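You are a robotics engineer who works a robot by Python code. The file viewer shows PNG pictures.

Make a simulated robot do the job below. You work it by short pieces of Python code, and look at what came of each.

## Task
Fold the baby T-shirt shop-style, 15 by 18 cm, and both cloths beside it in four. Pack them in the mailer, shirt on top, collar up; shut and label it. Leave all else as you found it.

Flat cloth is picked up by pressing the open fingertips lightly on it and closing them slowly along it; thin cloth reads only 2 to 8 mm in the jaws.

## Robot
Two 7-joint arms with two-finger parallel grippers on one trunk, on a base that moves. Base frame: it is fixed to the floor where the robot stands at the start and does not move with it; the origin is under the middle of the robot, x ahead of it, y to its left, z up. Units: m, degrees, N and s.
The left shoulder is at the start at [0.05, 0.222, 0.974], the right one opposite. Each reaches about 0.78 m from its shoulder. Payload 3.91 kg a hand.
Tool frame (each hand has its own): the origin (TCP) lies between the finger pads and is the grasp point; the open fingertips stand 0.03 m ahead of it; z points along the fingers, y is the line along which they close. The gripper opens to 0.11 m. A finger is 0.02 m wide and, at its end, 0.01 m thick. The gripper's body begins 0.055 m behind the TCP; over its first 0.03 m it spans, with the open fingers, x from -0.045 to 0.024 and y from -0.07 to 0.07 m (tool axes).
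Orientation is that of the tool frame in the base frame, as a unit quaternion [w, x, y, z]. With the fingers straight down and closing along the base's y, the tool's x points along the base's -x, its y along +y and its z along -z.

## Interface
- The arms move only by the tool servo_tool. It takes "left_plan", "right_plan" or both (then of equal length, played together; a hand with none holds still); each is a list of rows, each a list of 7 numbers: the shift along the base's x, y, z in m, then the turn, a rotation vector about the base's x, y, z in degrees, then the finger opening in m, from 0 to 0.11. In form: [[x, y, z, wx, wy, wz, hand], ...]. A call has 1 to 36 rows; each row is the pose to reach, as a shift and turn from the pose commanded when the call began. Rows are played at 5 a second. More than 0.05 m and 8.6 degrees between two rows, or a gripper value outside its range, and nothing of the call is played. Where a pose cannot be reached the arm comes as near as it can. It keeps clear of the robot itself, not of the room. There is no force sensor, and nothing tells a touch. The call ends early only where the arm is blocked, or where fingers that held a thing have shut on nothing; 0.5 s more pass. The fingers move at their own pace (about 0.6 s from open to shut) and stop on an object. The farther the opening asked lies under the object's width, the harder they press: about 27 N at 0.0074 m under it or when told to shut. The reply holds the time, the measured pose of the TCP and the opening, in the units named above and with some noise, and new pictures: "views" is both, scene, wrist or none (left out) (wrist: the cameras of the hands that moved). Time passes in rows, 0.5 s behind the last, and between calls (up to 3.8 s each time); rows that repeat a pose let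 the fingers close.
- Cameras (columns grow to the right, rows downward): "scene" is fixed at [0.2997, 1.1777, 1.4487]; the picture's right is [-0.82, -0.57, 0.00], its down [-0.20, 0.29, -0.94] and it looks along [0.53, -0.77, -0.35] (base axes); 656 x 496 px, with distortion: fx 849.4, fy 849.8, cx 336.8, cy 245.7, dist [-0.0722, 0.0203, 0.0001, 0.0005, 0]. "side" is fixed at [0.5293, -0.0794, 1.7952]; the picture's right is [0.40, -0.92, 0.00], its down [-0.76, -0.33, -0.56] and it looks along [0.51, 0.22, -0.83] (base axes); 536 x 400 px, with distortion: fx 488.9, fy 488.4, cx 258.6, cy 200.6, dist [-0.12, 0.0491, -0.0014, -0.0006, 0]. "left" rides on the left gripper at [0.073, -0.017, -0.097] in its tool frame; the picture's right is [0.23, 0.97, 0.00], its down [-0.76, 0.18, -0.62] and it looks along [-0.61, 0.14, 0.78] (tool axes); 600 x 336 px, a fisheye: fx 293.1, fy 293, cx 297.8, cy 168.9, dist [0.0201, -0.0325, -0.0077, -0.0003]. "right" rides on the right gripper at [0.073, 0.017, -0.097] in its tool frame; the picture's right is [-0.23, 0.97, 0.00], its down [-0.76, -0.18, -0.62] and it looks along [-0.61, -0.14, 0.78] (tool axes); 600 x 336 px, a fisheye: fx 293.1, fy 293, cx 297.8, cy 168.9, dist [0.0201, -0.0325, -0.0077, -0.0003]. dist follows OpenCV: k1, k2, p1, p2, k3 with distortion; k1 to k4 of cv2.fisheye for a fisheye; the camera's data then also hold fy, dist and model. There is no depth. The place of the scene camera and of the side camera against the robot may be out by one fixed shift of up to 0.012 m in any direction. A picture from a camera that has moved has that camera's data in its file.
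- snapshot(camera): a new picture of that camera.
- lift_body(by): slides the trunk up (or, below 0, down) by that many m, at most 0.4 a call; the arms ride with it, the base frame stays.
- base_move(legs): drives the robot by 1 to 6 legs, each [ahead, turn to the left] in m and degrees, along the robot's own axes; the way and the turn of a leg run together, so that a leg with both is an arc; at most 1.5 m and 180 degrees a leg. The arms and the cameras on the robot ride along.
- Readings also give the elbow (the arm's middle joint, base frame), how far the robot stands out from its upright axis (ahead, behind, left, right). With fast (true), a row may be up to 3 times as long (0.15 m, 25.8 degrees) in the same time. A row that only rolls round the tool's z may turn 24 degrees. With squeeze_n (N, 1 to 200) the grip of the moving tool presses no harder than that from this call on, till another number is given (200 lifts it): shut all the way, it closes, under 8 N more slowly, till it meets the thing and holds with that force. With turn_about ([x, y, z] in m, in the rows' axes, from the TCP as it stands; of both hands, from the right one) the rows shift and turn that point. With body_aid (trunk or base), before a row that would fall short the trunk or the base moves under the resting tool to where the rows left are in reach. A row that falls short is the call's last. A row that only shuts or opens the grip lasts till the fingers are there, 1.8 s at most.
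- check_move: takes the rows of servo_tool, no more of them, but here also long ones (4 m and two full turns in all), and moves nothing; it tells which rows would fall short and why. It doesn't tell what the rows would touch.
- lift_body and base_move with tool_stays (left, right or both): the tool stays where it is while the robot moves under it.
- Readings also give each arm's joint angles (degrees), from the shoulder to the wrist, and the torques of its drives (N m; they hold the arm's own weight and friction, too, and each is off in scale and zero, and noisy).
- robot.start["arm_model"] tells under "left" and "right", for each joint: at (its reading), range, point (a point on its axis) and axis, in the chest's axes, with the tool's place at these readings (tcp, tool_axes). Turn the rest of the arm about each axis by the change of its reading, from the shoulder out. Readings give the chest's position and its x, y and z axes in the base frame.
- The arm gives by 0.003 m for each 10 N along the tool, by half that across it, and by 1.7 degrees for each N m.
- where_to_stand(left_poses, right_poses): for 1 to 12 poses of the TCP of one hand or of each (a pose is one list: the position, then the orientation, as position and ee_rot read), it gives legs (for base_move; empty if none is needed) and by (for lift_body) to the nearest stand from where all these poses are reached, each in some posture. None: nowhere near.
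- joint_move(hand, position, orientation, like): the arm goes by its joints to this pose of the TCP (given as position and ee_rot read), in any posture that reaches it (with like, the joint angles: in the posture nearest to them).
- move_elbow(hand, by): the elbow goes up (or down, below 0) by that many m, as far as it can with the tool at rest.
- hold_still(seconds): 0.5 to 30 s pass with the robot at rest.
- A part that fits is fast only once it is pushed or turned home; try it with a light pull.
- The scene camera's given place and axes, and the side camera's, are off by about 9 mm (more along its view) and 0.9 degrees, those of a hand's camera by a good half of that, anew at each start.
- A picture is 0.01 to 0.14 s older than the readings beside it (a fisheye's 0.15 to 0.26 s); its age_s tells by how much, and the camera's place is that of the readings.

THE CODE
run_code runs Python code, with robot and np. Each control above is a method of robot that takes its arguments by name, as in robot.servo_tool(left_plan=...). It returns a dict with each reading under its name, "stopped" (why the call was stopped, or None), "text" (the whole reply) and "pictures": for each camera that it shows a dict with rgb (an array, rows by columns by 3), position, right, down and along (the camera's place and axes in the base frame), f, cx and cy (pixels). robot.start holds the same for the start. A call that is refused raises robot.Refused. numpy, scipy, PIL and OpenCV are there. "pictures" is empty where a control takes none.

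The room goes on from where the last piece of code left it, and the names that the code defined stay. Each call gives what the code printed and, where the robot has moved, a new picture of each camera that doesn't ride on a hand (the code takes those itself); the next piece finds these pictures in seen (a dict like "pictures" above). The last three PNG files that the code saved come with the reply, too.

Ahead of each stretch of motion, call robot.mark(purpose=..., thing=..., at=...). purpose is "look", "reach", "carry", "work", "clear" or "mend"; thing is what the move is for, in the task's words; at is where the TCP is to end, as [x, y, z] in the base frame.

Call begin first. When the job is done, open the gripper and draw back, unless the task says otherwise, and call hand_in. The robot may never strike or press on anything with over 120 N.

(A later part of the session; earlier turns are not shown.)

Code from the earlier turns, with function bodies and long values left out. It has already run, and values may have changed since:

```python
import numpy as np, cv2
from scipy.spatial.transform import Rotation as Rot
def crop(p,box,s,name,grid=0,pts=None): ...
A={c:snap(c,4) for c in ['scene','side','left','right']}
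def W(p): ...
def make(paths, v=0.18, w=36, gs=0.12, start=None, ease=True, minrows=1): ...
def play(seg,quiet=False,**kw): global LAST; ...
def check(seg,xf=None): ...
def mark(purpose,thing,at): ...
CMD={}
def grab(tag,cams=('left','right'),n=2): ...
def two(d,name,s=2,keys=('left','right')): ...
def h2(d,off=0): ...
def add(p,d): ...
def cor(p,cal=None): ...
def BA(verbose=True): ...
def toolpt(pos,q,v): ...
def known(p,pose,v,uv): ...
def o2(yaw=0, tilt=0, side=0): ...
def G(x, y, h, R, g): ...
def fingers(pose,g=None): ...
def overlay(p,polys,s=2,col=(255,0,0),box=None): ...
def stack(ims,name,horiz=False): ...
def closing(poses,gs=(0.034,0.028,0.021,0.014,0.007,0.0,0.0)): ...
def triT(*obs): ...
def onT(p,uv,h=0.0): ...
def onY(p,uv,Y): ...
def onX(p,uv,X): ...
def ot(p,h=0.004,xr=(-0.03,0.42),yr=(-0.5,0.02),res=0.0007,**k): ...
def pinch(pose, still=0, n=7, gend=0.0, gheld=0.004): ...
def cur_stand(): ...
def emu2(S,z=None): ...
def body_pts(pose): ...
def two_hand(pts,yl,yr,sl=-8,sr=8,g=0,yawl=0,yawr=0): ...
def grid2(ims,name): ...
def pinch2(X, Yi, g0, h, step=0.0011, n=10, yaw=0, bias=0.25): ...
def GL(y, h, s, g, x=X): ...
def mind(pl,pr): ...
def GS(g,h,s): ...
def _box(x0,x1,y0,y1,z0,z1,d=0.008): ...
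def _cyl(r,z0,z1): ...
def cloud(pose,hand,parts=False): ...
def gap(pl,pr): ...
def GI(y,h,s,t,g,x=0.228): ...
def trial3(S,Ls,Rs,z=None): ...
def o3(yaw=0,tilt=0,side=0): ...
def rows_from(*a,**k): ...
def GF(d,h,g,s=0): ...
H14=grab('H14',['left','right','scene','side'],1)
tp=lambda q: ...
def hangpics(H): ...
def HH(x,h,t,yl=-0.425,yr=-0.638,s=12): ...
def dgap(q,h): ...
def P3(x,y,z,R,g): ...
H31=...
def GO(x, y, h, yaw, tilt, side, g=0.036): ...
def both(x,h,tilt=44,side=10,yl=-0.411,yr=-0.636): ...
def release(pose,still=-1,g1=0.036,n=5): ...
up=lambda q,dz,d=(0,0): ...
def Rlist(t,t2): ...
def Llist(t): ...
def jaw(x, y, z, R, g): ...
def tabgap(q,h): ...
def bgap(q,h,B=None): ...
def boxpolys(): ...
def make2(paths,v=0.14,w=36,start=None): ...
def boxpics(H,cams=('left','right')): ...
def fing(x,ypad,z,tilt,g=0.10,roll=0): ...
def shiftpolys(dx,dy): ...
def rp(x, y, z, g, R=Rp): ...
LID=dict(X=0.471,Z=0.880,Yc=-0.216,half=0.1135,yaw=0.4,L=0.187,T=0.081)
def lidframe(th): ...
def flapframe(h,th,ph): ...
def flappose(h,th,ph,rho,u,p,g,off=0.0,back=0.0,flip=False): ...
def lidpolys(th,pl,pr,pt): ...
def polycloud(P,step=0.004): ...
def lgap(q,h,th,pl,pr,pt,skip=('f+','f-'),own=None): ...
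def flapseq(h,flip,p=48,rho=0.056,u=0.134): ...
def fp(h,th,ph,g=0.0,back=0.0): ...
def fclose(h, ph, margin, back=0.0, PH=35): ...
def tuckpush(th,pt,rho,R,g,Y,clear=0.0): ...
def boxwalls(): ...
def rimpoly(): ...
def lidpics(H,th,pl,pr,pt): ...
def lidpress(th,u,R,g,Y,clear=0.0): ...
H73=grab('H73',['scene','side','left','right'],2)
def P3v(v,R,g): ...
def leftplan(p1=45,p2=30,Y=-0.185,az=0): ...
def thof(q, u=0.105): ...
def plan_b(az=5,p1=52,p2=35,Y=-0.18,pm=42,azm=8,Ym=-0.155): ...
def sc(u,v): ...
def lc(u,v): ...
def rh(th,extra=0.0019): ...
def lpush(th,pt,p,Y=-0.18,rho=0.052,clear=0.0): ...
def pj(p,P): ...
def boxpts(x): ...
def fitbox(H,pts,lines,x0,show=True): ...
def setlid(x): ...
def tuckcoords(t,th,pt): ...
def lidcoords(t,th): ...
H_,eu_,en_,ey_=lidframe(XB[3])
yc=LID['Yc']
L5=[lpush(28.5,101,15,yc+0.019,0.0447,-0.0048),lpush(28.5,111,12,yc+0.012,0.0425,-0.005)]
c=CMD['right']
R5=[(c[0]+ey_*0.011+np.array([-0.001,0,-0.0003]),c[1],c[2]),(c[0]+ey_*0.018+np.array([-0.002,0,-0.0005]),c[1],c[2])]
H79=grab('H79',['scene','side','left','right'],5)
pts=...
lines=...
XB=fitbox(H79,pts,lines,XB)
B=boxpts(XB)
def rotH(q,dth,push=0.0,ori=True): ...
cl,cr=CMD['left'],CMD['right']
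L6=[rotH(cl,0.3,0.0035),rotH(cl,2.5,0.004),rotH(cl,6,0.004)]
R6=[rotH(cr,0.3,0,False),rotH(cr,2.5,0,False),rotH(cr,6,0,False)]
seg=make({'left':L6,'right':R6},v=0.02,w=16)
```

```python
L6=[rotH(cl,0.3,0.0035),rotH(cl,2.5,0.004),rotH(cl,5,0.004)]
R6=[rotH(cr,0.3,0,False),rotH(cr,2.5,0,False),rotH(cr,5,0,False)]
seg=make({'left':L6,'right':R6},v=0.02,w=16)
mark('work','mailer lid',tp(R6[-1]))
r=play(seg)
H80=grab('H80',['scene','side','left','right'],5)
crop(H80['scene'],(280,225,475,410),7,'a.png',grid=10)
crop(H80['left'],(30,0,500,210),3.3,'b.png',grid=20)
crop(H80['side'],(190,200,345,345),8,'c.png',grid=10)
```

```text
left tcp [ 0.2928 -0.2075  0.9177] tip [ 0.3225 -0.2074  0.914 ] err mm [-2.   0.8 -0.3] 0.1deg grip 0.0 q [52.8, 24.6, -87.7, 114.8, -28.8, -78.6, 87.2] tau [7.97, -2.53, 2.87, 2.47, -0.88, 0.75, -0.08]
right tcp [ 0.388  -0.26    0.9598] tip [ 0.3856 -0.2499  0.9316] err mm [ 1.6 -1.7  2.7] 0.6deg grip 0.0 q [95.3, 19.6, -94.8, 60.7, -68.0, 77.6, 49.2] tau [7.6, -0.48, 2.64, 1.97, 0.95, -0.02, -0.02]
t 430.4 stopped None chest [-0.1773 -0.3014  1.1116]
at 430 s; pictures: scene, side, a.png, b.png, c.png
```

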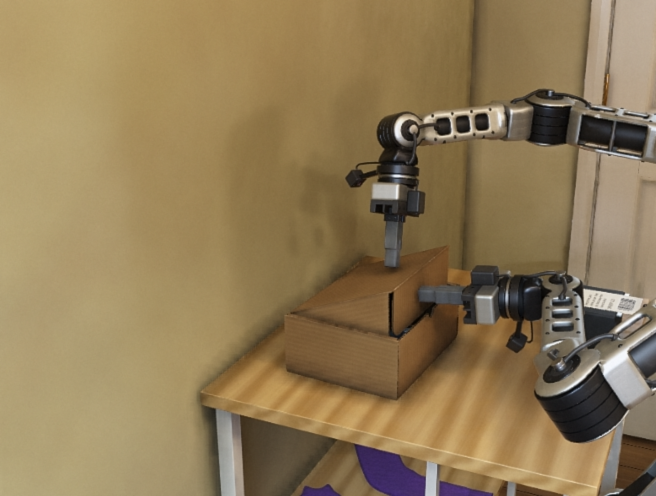

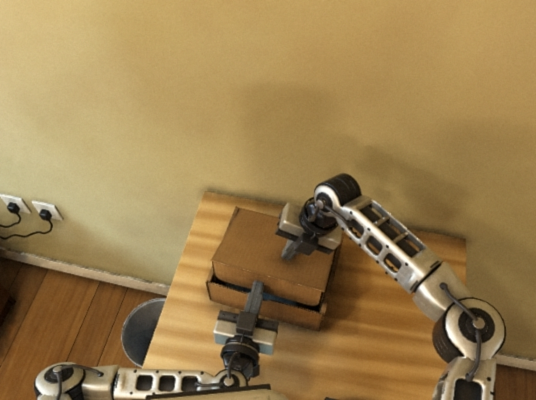

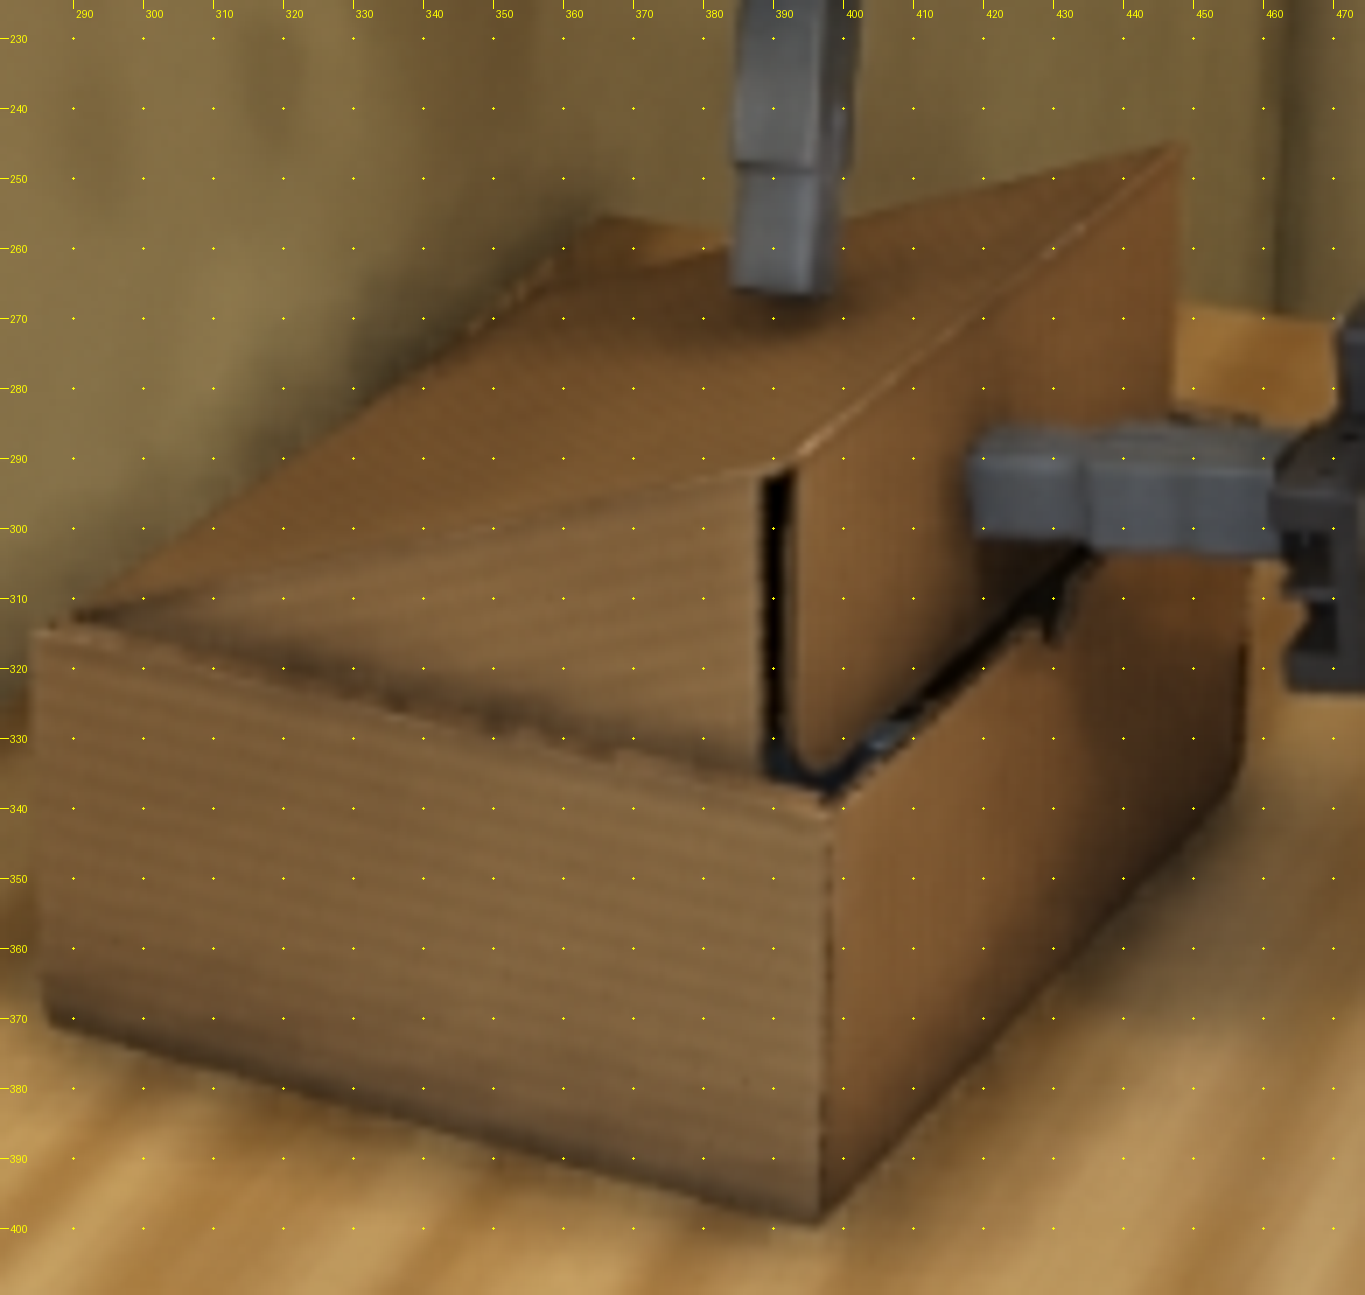

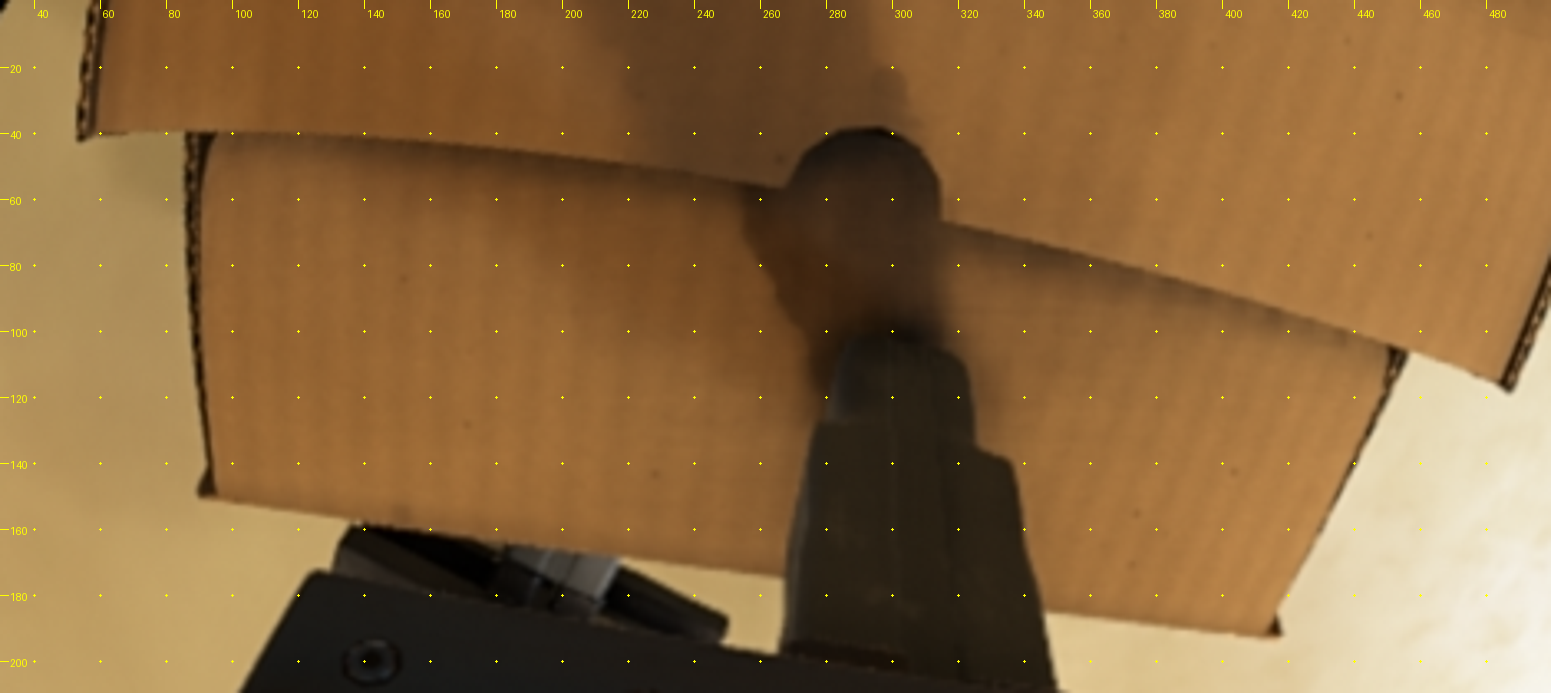

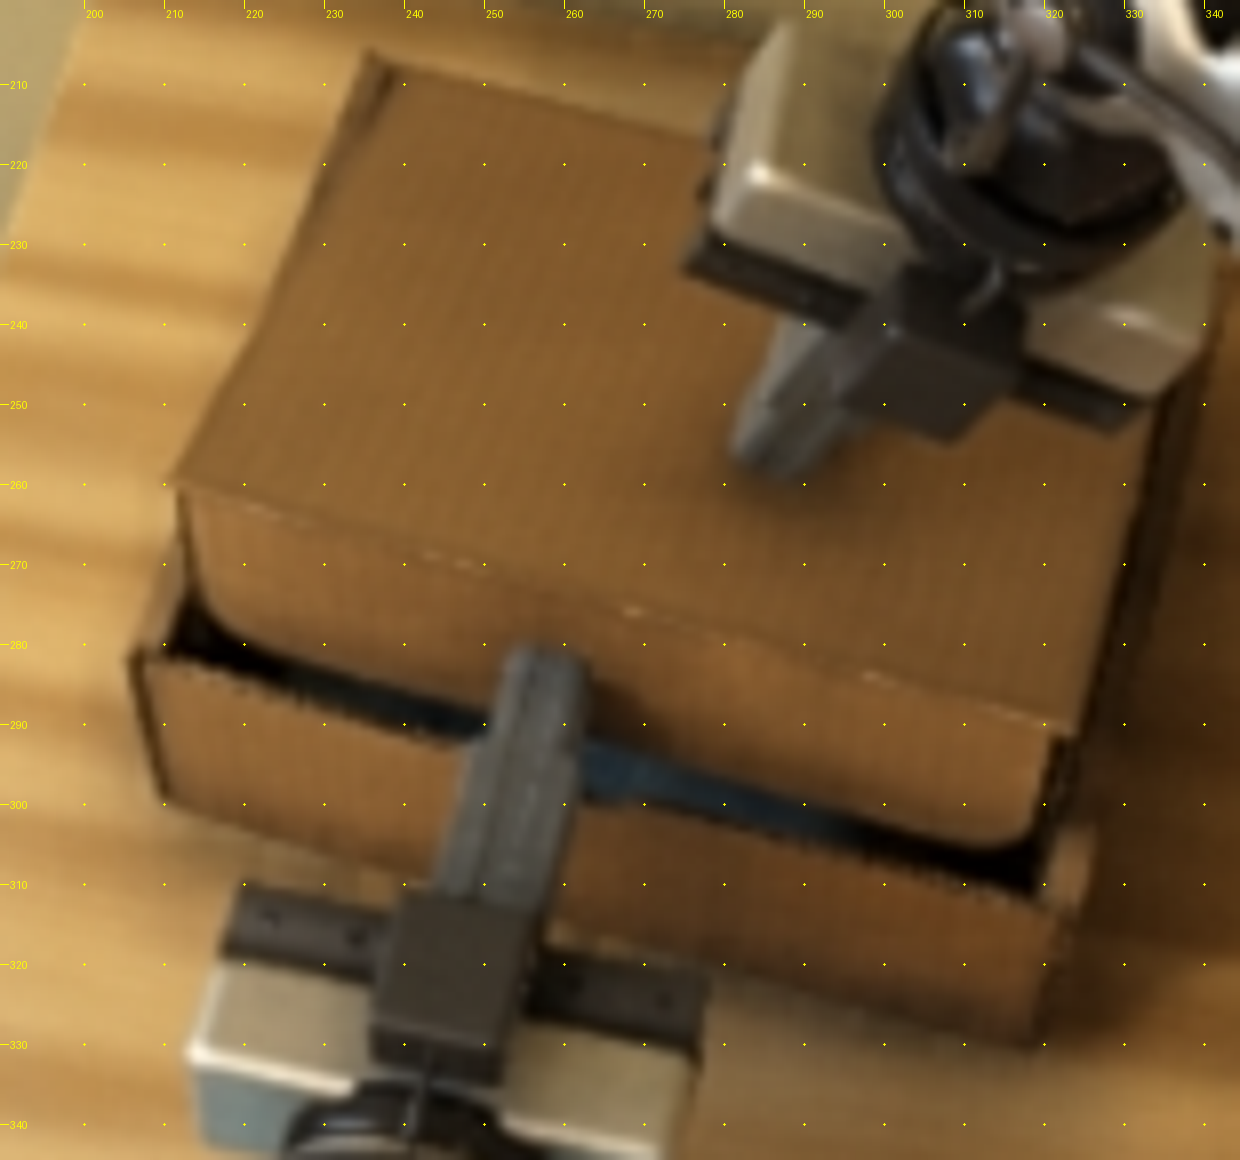

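```python
cl,cr=CMD['left'],CMD['right']
XB[3]=21.7
tl=tp(cl)
L7=[rotH(cl,2,-0.001),P3(0.298,-0.203,0.912,o2(0,82,0),0.0),P3(0.272,-0.192,0.918,o2(0,77,0),0.0),P3(0.258,-0.185,0.925,o2(0,72,0),0.0)]
def rdown(d,relax=1.0):
    q=rotH(cr,d,0,False); return (q[0]+relax*np.array([0.0012,-0.0015,0.0]),q[1],q[2])
R7=[rdown(2,0.3),rdown(6),rdown(12),rdown(17.5)]
seg=make({'left':L7,'right':R7},v=0.045,w=16)
print(len(seg['left']),check(seg)['text'])
for a,b in zip(seg['left'],seg['right']): print(np.round(tp(a),4),np.round(tp(b),4),gap(a,b)[0],tabgap(a,'left'))
mark('work','mailer lid',tp(R7[-1]))
r=play(seg)
H81=grab('H81',['scene','side','left','right'],5)
crop(H81['scene'],(280,225,475,410),7,'a.png',grid=10)
crop(H81['left'],(30,0,500,210),3.3,'b.png',grid=20)
crop(H81['side'],(190,200,345,345),8,'c.png',grid=10)
```

```text
10 every row is in reach
[ 0.3236 -0.2083  0.9095] [ 0.383  -0.2483  0.9265] 0.0539 0.0465
[ 0.3189 -0.2076  0.9083] [ 0.382  -0.2486  0.9229] 0.0573 0.0449
[ 0.3098 -0.2059  0.9097] [ 0.3814 -0.249   0.9202] 0.0653 0.0487
[ 0.2999 -0.2035  0.9116] [ 0.3808 -0.2492  0.9175] 0.0745 0.0529
[ 0.2916 -0.2009  0.9131] [ 0.38   -0.2492  0.9142] 0.0824 0.0577
[ 0.2835 -0.1974  0.9147] [ 0.379  -0.2491  0.9106] 0.0902 0.0628
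[ 0.2757 -0.1938  0.9168] [ 0.3781 -0.249   0.9065] 0.097 0.0684
[ 0.2683 -0.1903  0.9193] [ 0.3772 -0.249   0.9017] 0.1038 0.0758
[ 0.2613 -0.1868  0.9229] [ 0.3764 -0.2489  0.8958] 0.1084 0.0854
[ 0.258 -0.185  0.925] [ 0.376  -0.2489  0.8925] 0.1086 0.0906
left tcp [ 0.2294 -0.1845  0.9343] tip [ 0.2579 -0.1845  0.9249] err mm [-0.1  0.5  0. ] 0.3deg grip 0.0 q [52.4, 30.8, -84.1, 132.7, -14.8, -90.0, 78.5] tau [6.27, -0.65, 2.33, 2.29, -0.61, 0.15, -0.13]
right tcp [ 0.3782 -0.2589  0.9219] tip [ 0.3755 -0.2488  0.8938] err mm [-0.4  0.2  1.3] 0.3deg grip 0.0 q [91.9, 20.9, -96.0, 64.3, -69.7, 73.3, 50.2] tau [8.56, 1.34, 2.54, 0.4, -0.31, -0.12, -0.01]
t 432.9 stopped None chest [-0.1773 -0.3015  1.1113]
at 433 s; pictures: scene, side, a.png, b.png, c.png
```

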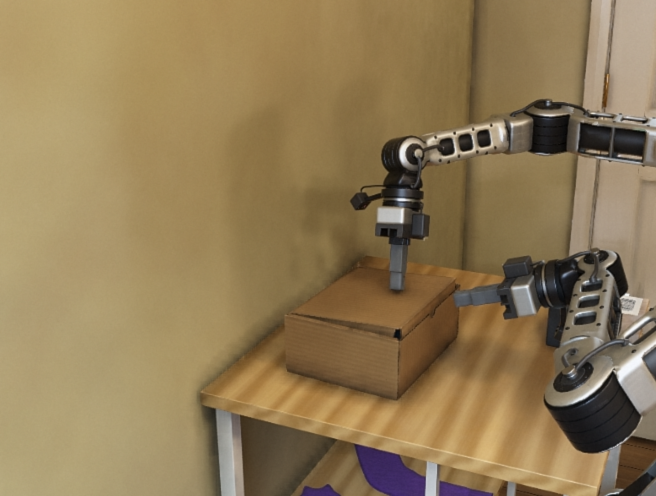

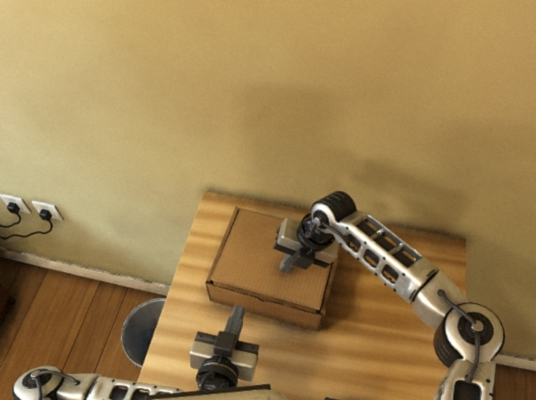

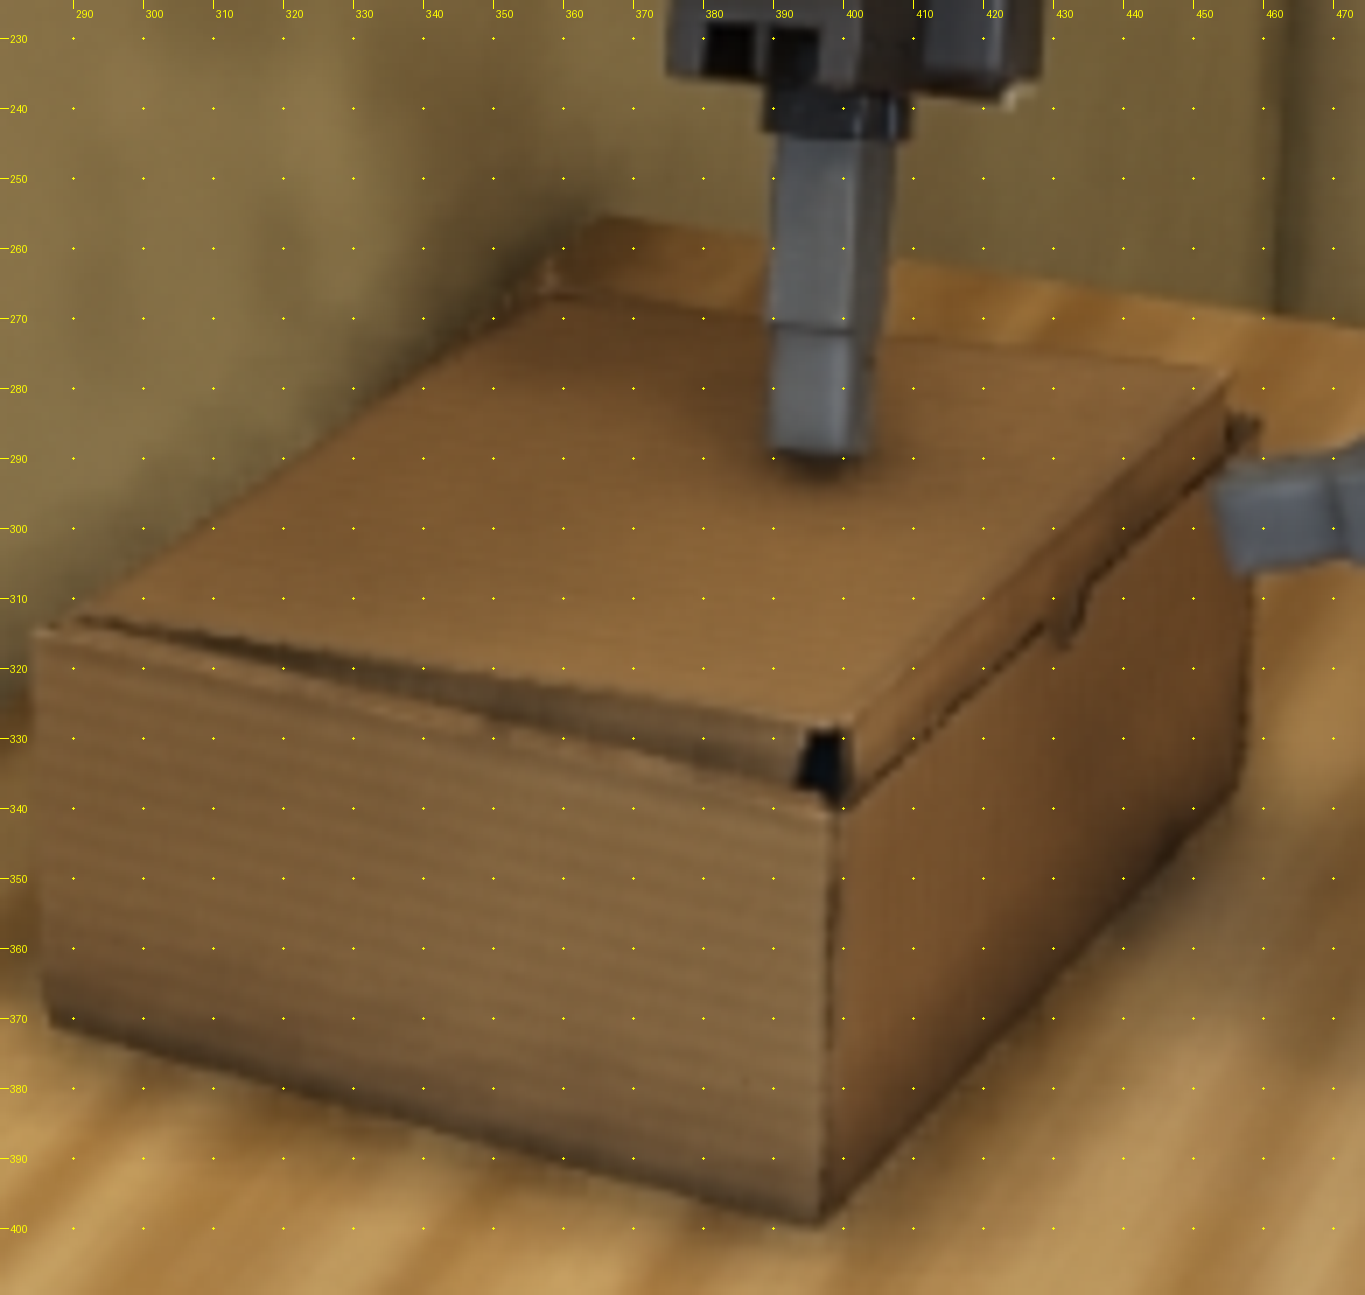

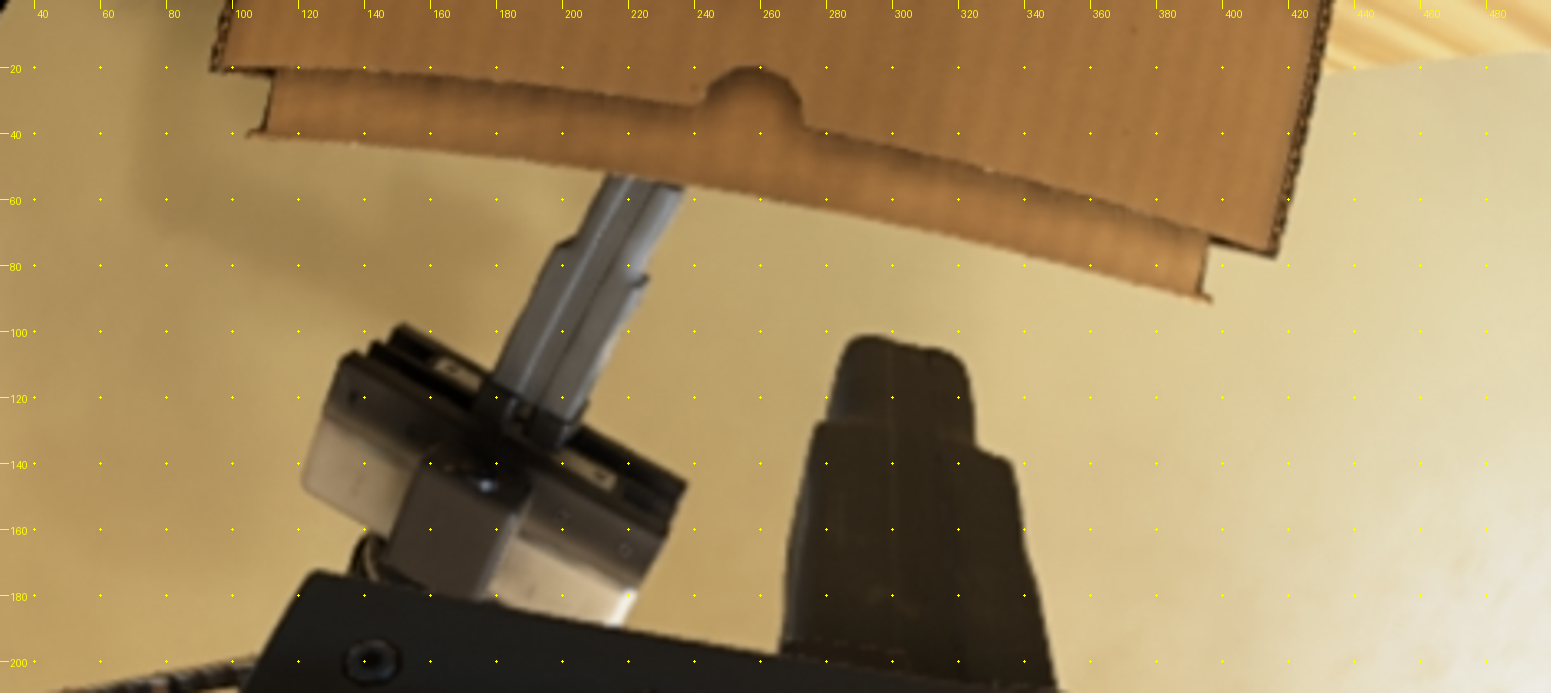

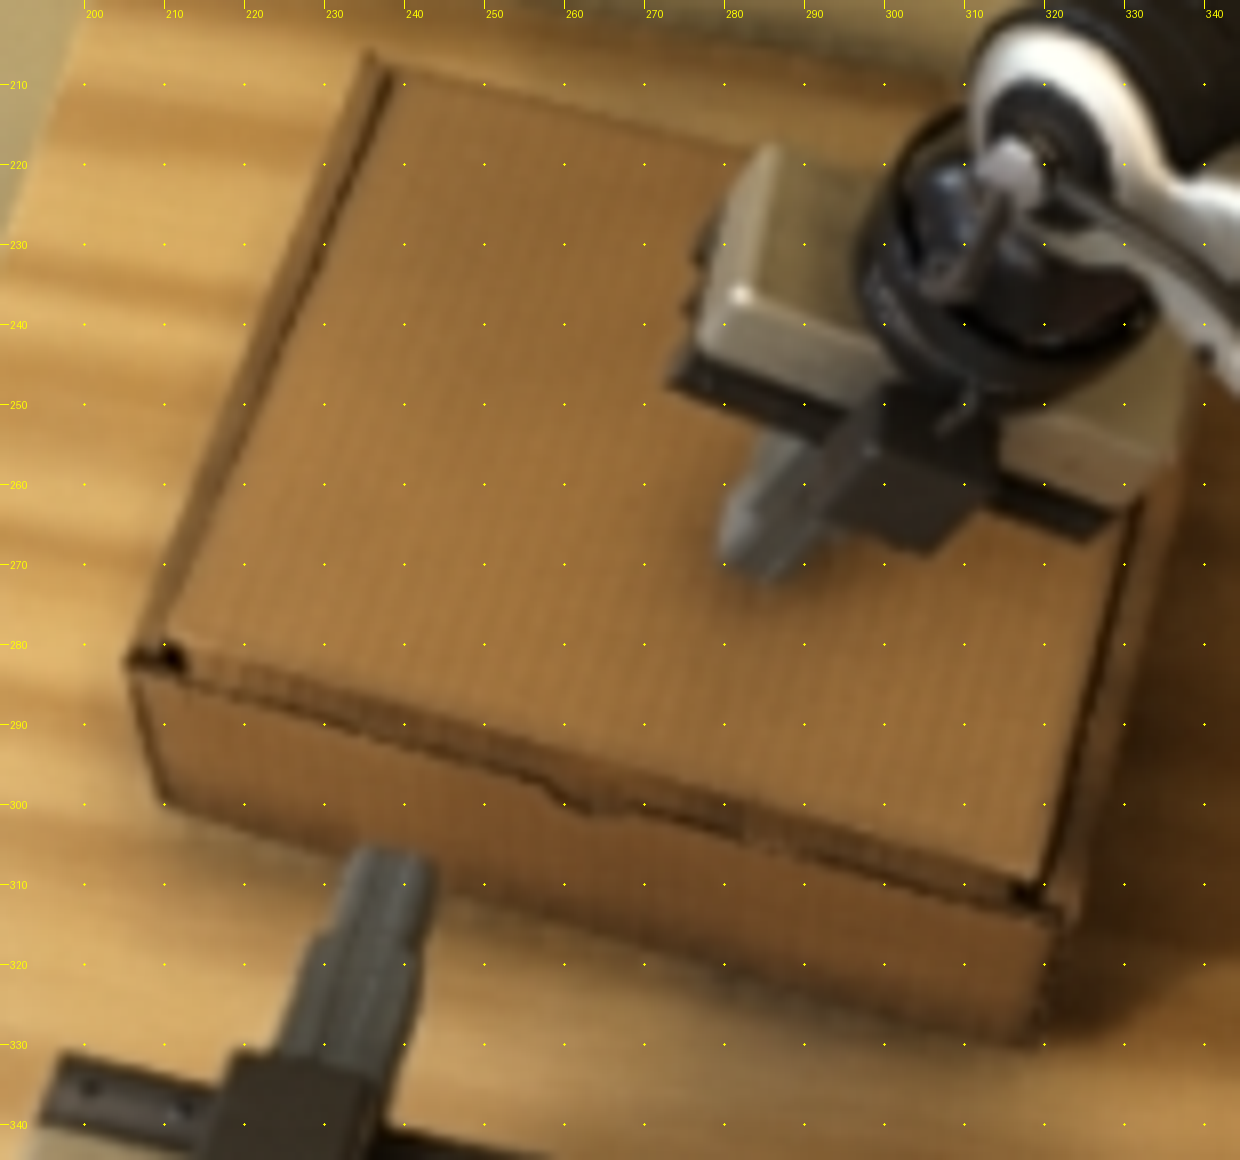

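```python
pts=[('scene','FL',(398.5,340),1),('scene','BL',(284.3,314.3),1),('scene','FLb',(396.7,399.3),0.7),('scene','BLb',(286.3,371),0.7),('scene','FRb',(457,336),0.5),('scene','CL',(400.3,328),0.7),('scene','CR',(455.5,276.8),1),('scene','FR',(459.5,284.5),1),
 ('left','FL',(416.7,78),0.7),('left','FR',(93,21),0.5),('left','CL',(397,90.7),0.7),('left','CR',(104,40.7),0.7),
 ('side','BL',(235.5,206),1),('side','CL',(210,278.3),0.6),('side','CR',(319.3,309),0.6),('side','FL',(205,282),1),('side','FR',(323,313.7),0.7),('side','FRb',(318.7,330.5),0.7)]
x0=XB.copy(); x0[3]=4.5; x0[4]=92
XB=fitbox(H81,pts,[],x0); setlid(XB)
print(lidcoords(np.array([0.3755,-0.2488,0.8938]),XB[3]))
B=boxpts(XB); print({k:v.round(4) for k,v in B.items()})
```

```text
{'X': np.float64(0.5001), 'Yc': np.float64(-0.2338), 'yaw': np.float64(-4.2142), 'th': np.float64(4.6614), 'pt': np.float64(-5232.1678), 'Z': np.float64(0.8808), 'D': np.float64(0.1941), 'T': np.float64(0.081), 'tilt': np.float64(0.3711)}
[ 0.4 -1.   1.1 -0.6  0.9 -0.3  0.8 -0.5  0.3 -0.3 -1.2 -1.2 -0.4 -1.5  0.2 -2.2 -0.3 -2.2  0.3 -1.1  0.8 -0.8 -0.3 -0.9 -1.  -0.6 -0.9 -0.8 -0.8
 -1.1 -1.  -0.8 -1.2  0.1 -1.4  0.6 -0.1 -0.7  0.   0.3]
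(np.float64(0.12382739169608656), np.float64(0.002913480858774599), np.float64(-0.25791734388070287))
{'FL': array([ 0.3156, -0.0968,  0.8821]), 'FR': array([ 0.2975, -0.3422,  0.8821]), 'BL': array([ 0.5112, -0.1112,  0.8808]), 'BR': array([ 0.4931, -0.3566,  0.8808]), 'FLb': array([ 0.3149, -0.0968,  0.7821]), 'FRb': array([ 0.2968, -0.3421,  0.7821]), 'BLb': array([ 0.5105, -0.1112,  0.7808]), 'CL': array([ 0.3202, -0.1067,  0.8975]), 'CR': array([ 0.3035, -0.3331,  0.8975]), 'TL': array([ 0.3964, -0.1259,  0.8735]), 'TR': array([ 0.3817, -0.3253,  0.8735])}
at 433 s; pictures: none, as the robot has not moved
```

```python
c=CMD['right']
q=(c[0]+np.array([0,0,-0.0117]),c[1],c[2])
seg=make({'right':[q]},v=0.022,w=16)
print(len(seg['right']))
mark('work','mailer lid',tp(q))
r=play(seg)
H82=grab('H82',['scene','side','left','right'],5)
crop(H82['scene'],(280,225,475,410),7,'a.png',grid=10)
crop(H82['left'],(30,0,500,210),3.3,'b.png',grid=20)
crop(H82['side'],(190,200,345,345),8,'c.png',grid=10)
```

```text
4
left tcp [ 0.2295 -0.1854  0.9345] tip [ 0.258  -0.1855  0.9251] err mm [ 0.1 -0.4  0.2] 0.3deg grip 0.0 q [52.4, 30.6, -84.1, 132.6, -14.8, -90.1, 78.5] tau [6.08, -0.78, 2.13, 2.82, -0.62, 0.14, -0.1]
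right tcp [ 0.3787 -0.2592  0.9097] tip [ 0.3762 -0.249   0.8816] err mm [ 0.1 -0.1  0.8] 0.3deg grip 0.0 q [90.7, 20.9, -96.3, 64.2, -70.3, 72.0, 49.8] tau [8.58, 0.85, 2.24, 0.44, -0.21, 0.14, -0.08]
t 434.1 stopped None chest [-0.1772 -0.3015  1.1113]
at 434 s; pictures: scene, side, a.png, b.png, c.png
```

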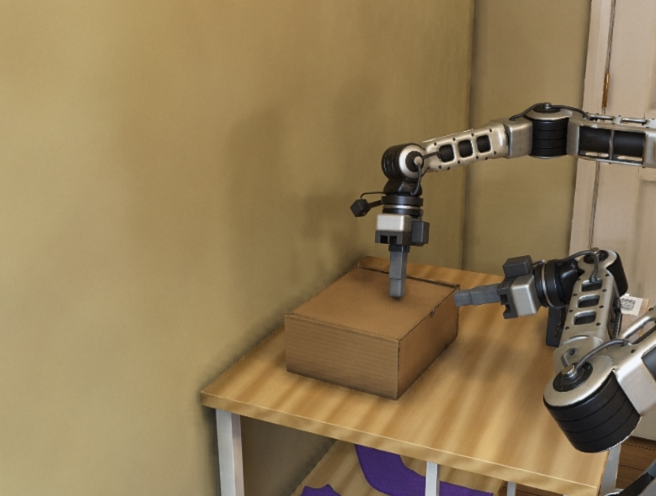

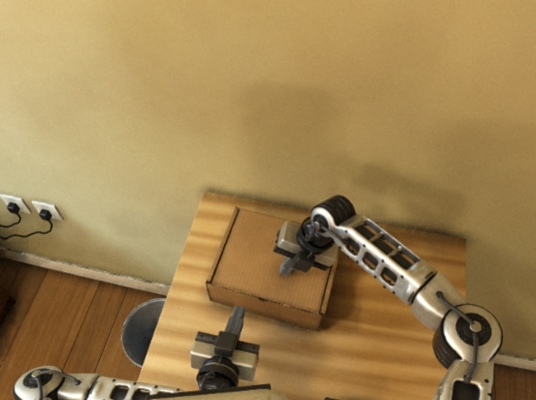

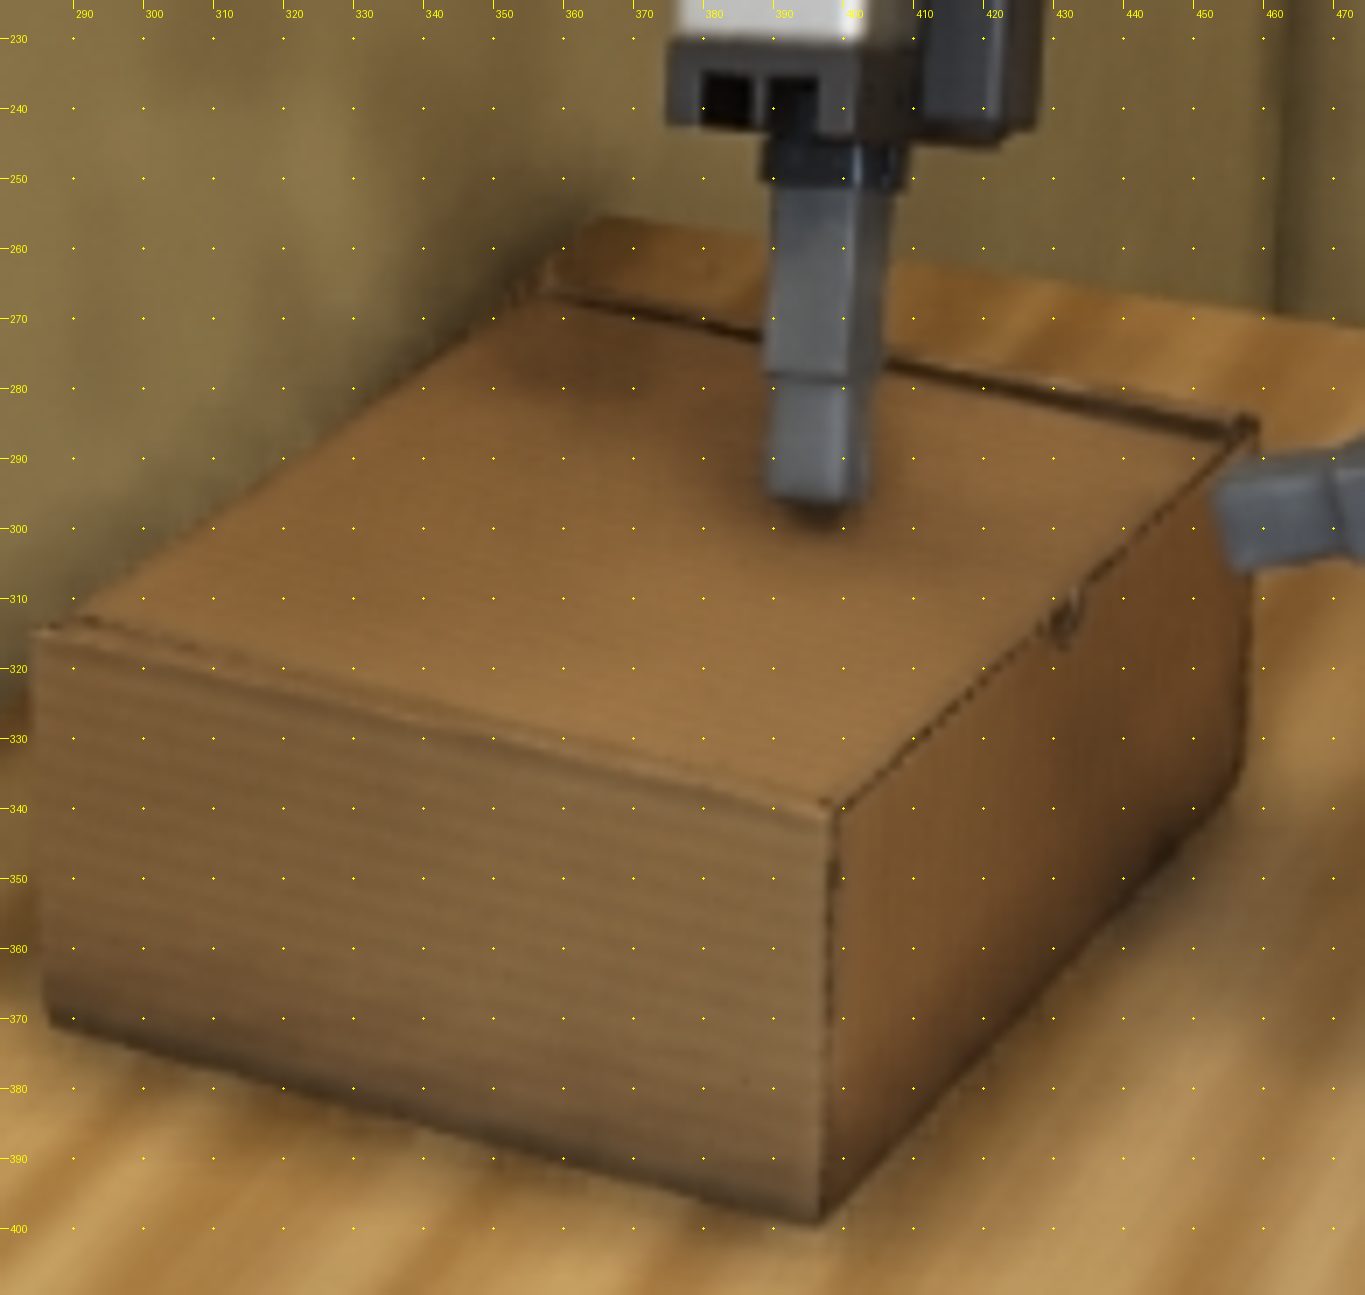

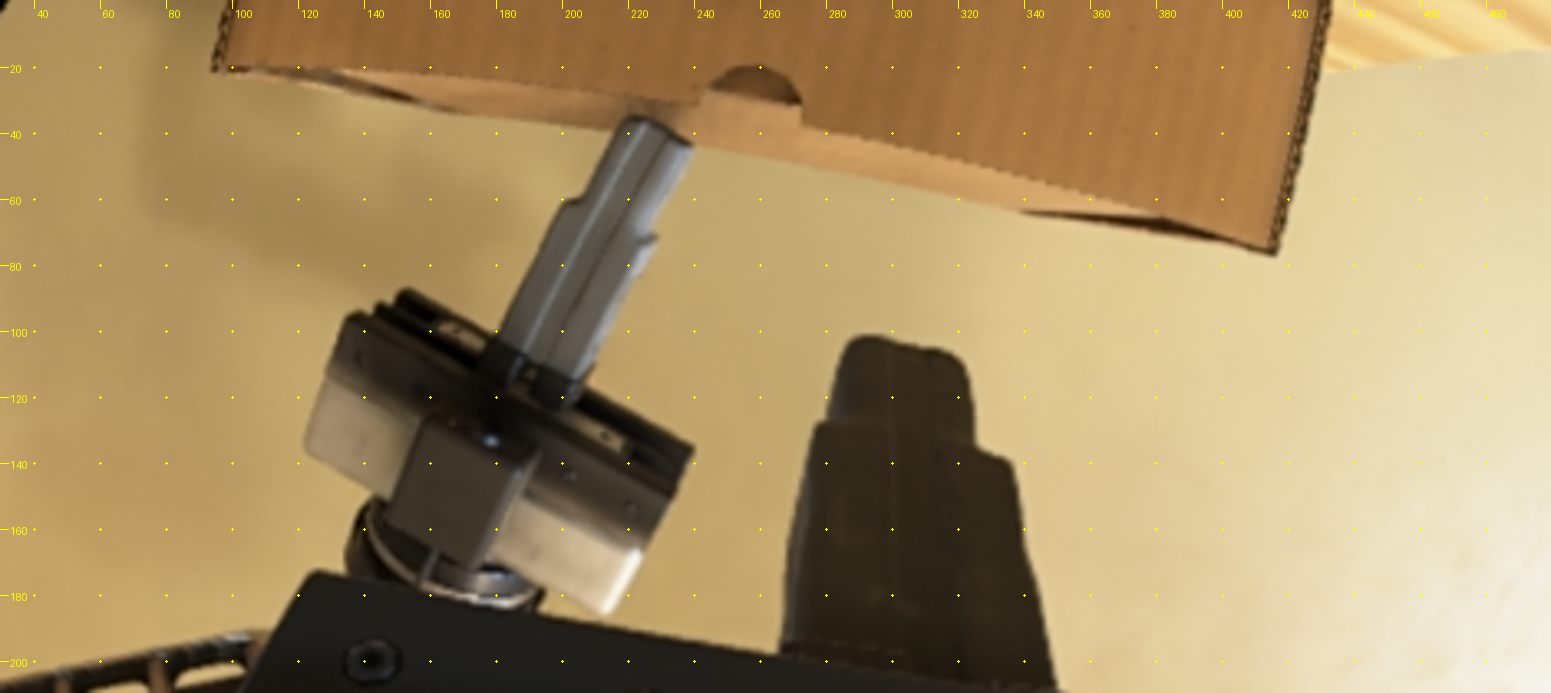

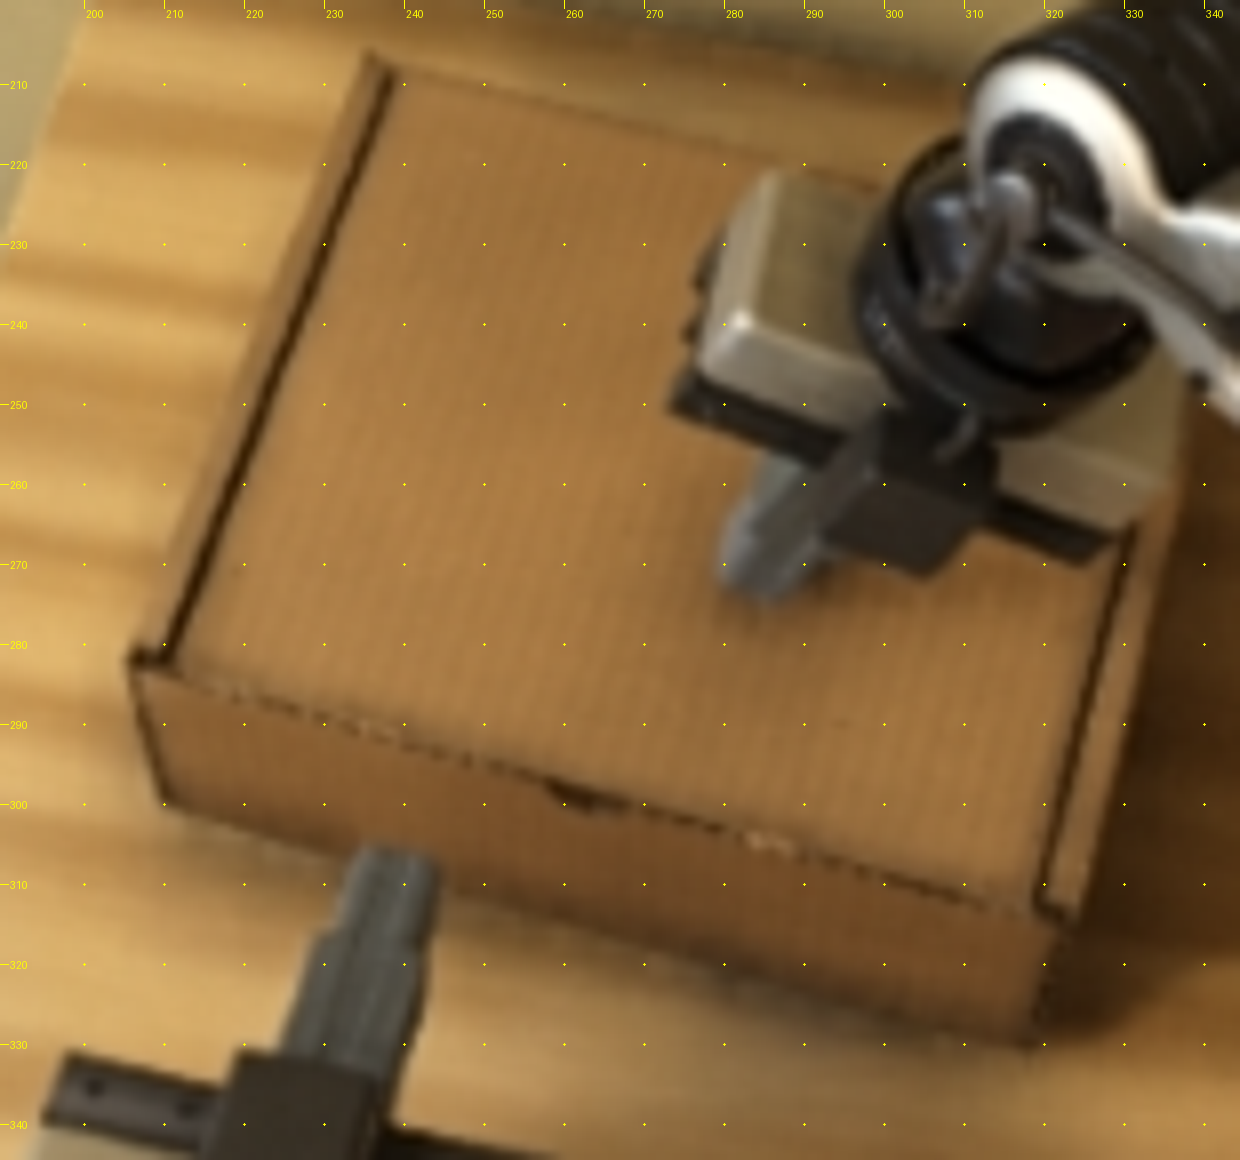

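```python
crop(H73['scene'],(535,265,656,370),11,'a.png',grid=10)
Hs=[k for k in globals() if k[0]=='H' and k[1:].isdigit()]
# find wrist pictures that show the label best
Pl=np.array([[0.0075,-0.394,0.853],[0.0075,-0.475,0.853],[0.1225,-0.475,0.853],[0.1225,-0.394,0.853]])
best=[]
for k in Hs:
    d=globals()[k]
    if not isinstance(d,dict): continue
    for cam in d:
        if cam in('left','right'):
            p=d[cam]
            try: uv=pj(p,Pl)
            except Exception as e: continue
            c=cor(p); front=((W(Pl.mean(0))-c['position'])@c['along'])
            if front>0 and (uv[:,0]>0).all() and (uv[:,0]<600).all() and (uv[:,1]>0).all() and (uv[:,1]<215).all():
                a=0.5*abs(np.cross(uv[2]-uv[0],uv[3]-uv[1])); best.append((round(float(a)),k,cam,uv.mean(0).round()))
best.sort(key=lambda t:-t[0]); print(best[:12])
```

```text
[(6805, 'H14', 'right', array([ 82., 138.])), (2816, 'H31', 'right', array([225., 167.]))]
at 434 s; pictures: a.png
```

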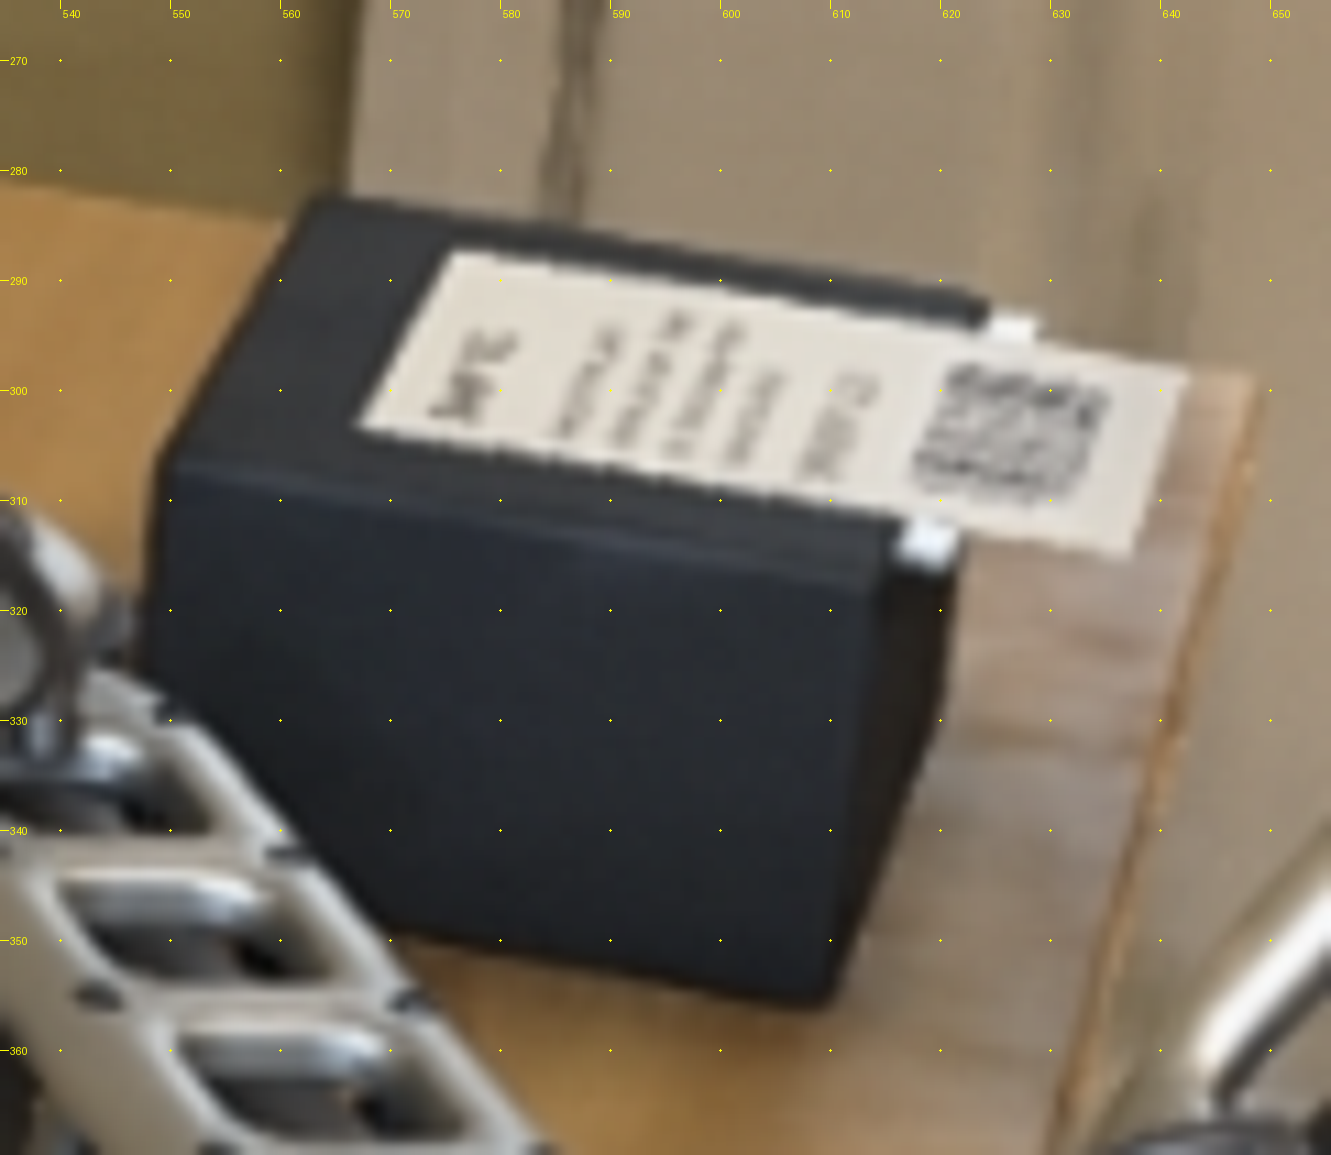

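```python
D=[np.vstack([np.linspace(Pl[i],Pl[(i+1)%4],8)[:-1] for i in range(4)])]
overlay(H14['right'],D,5,box=(0,30,240,260)).save('a.png')
overlay(H31['right'],D,7,box=(140,90,320,250)).save('b.png')
crop(A['side'],(230,330,480,400),6,'c.png',grid=10)
```

```text
at 434 s; pictures: a.png, b.png, c.png
```

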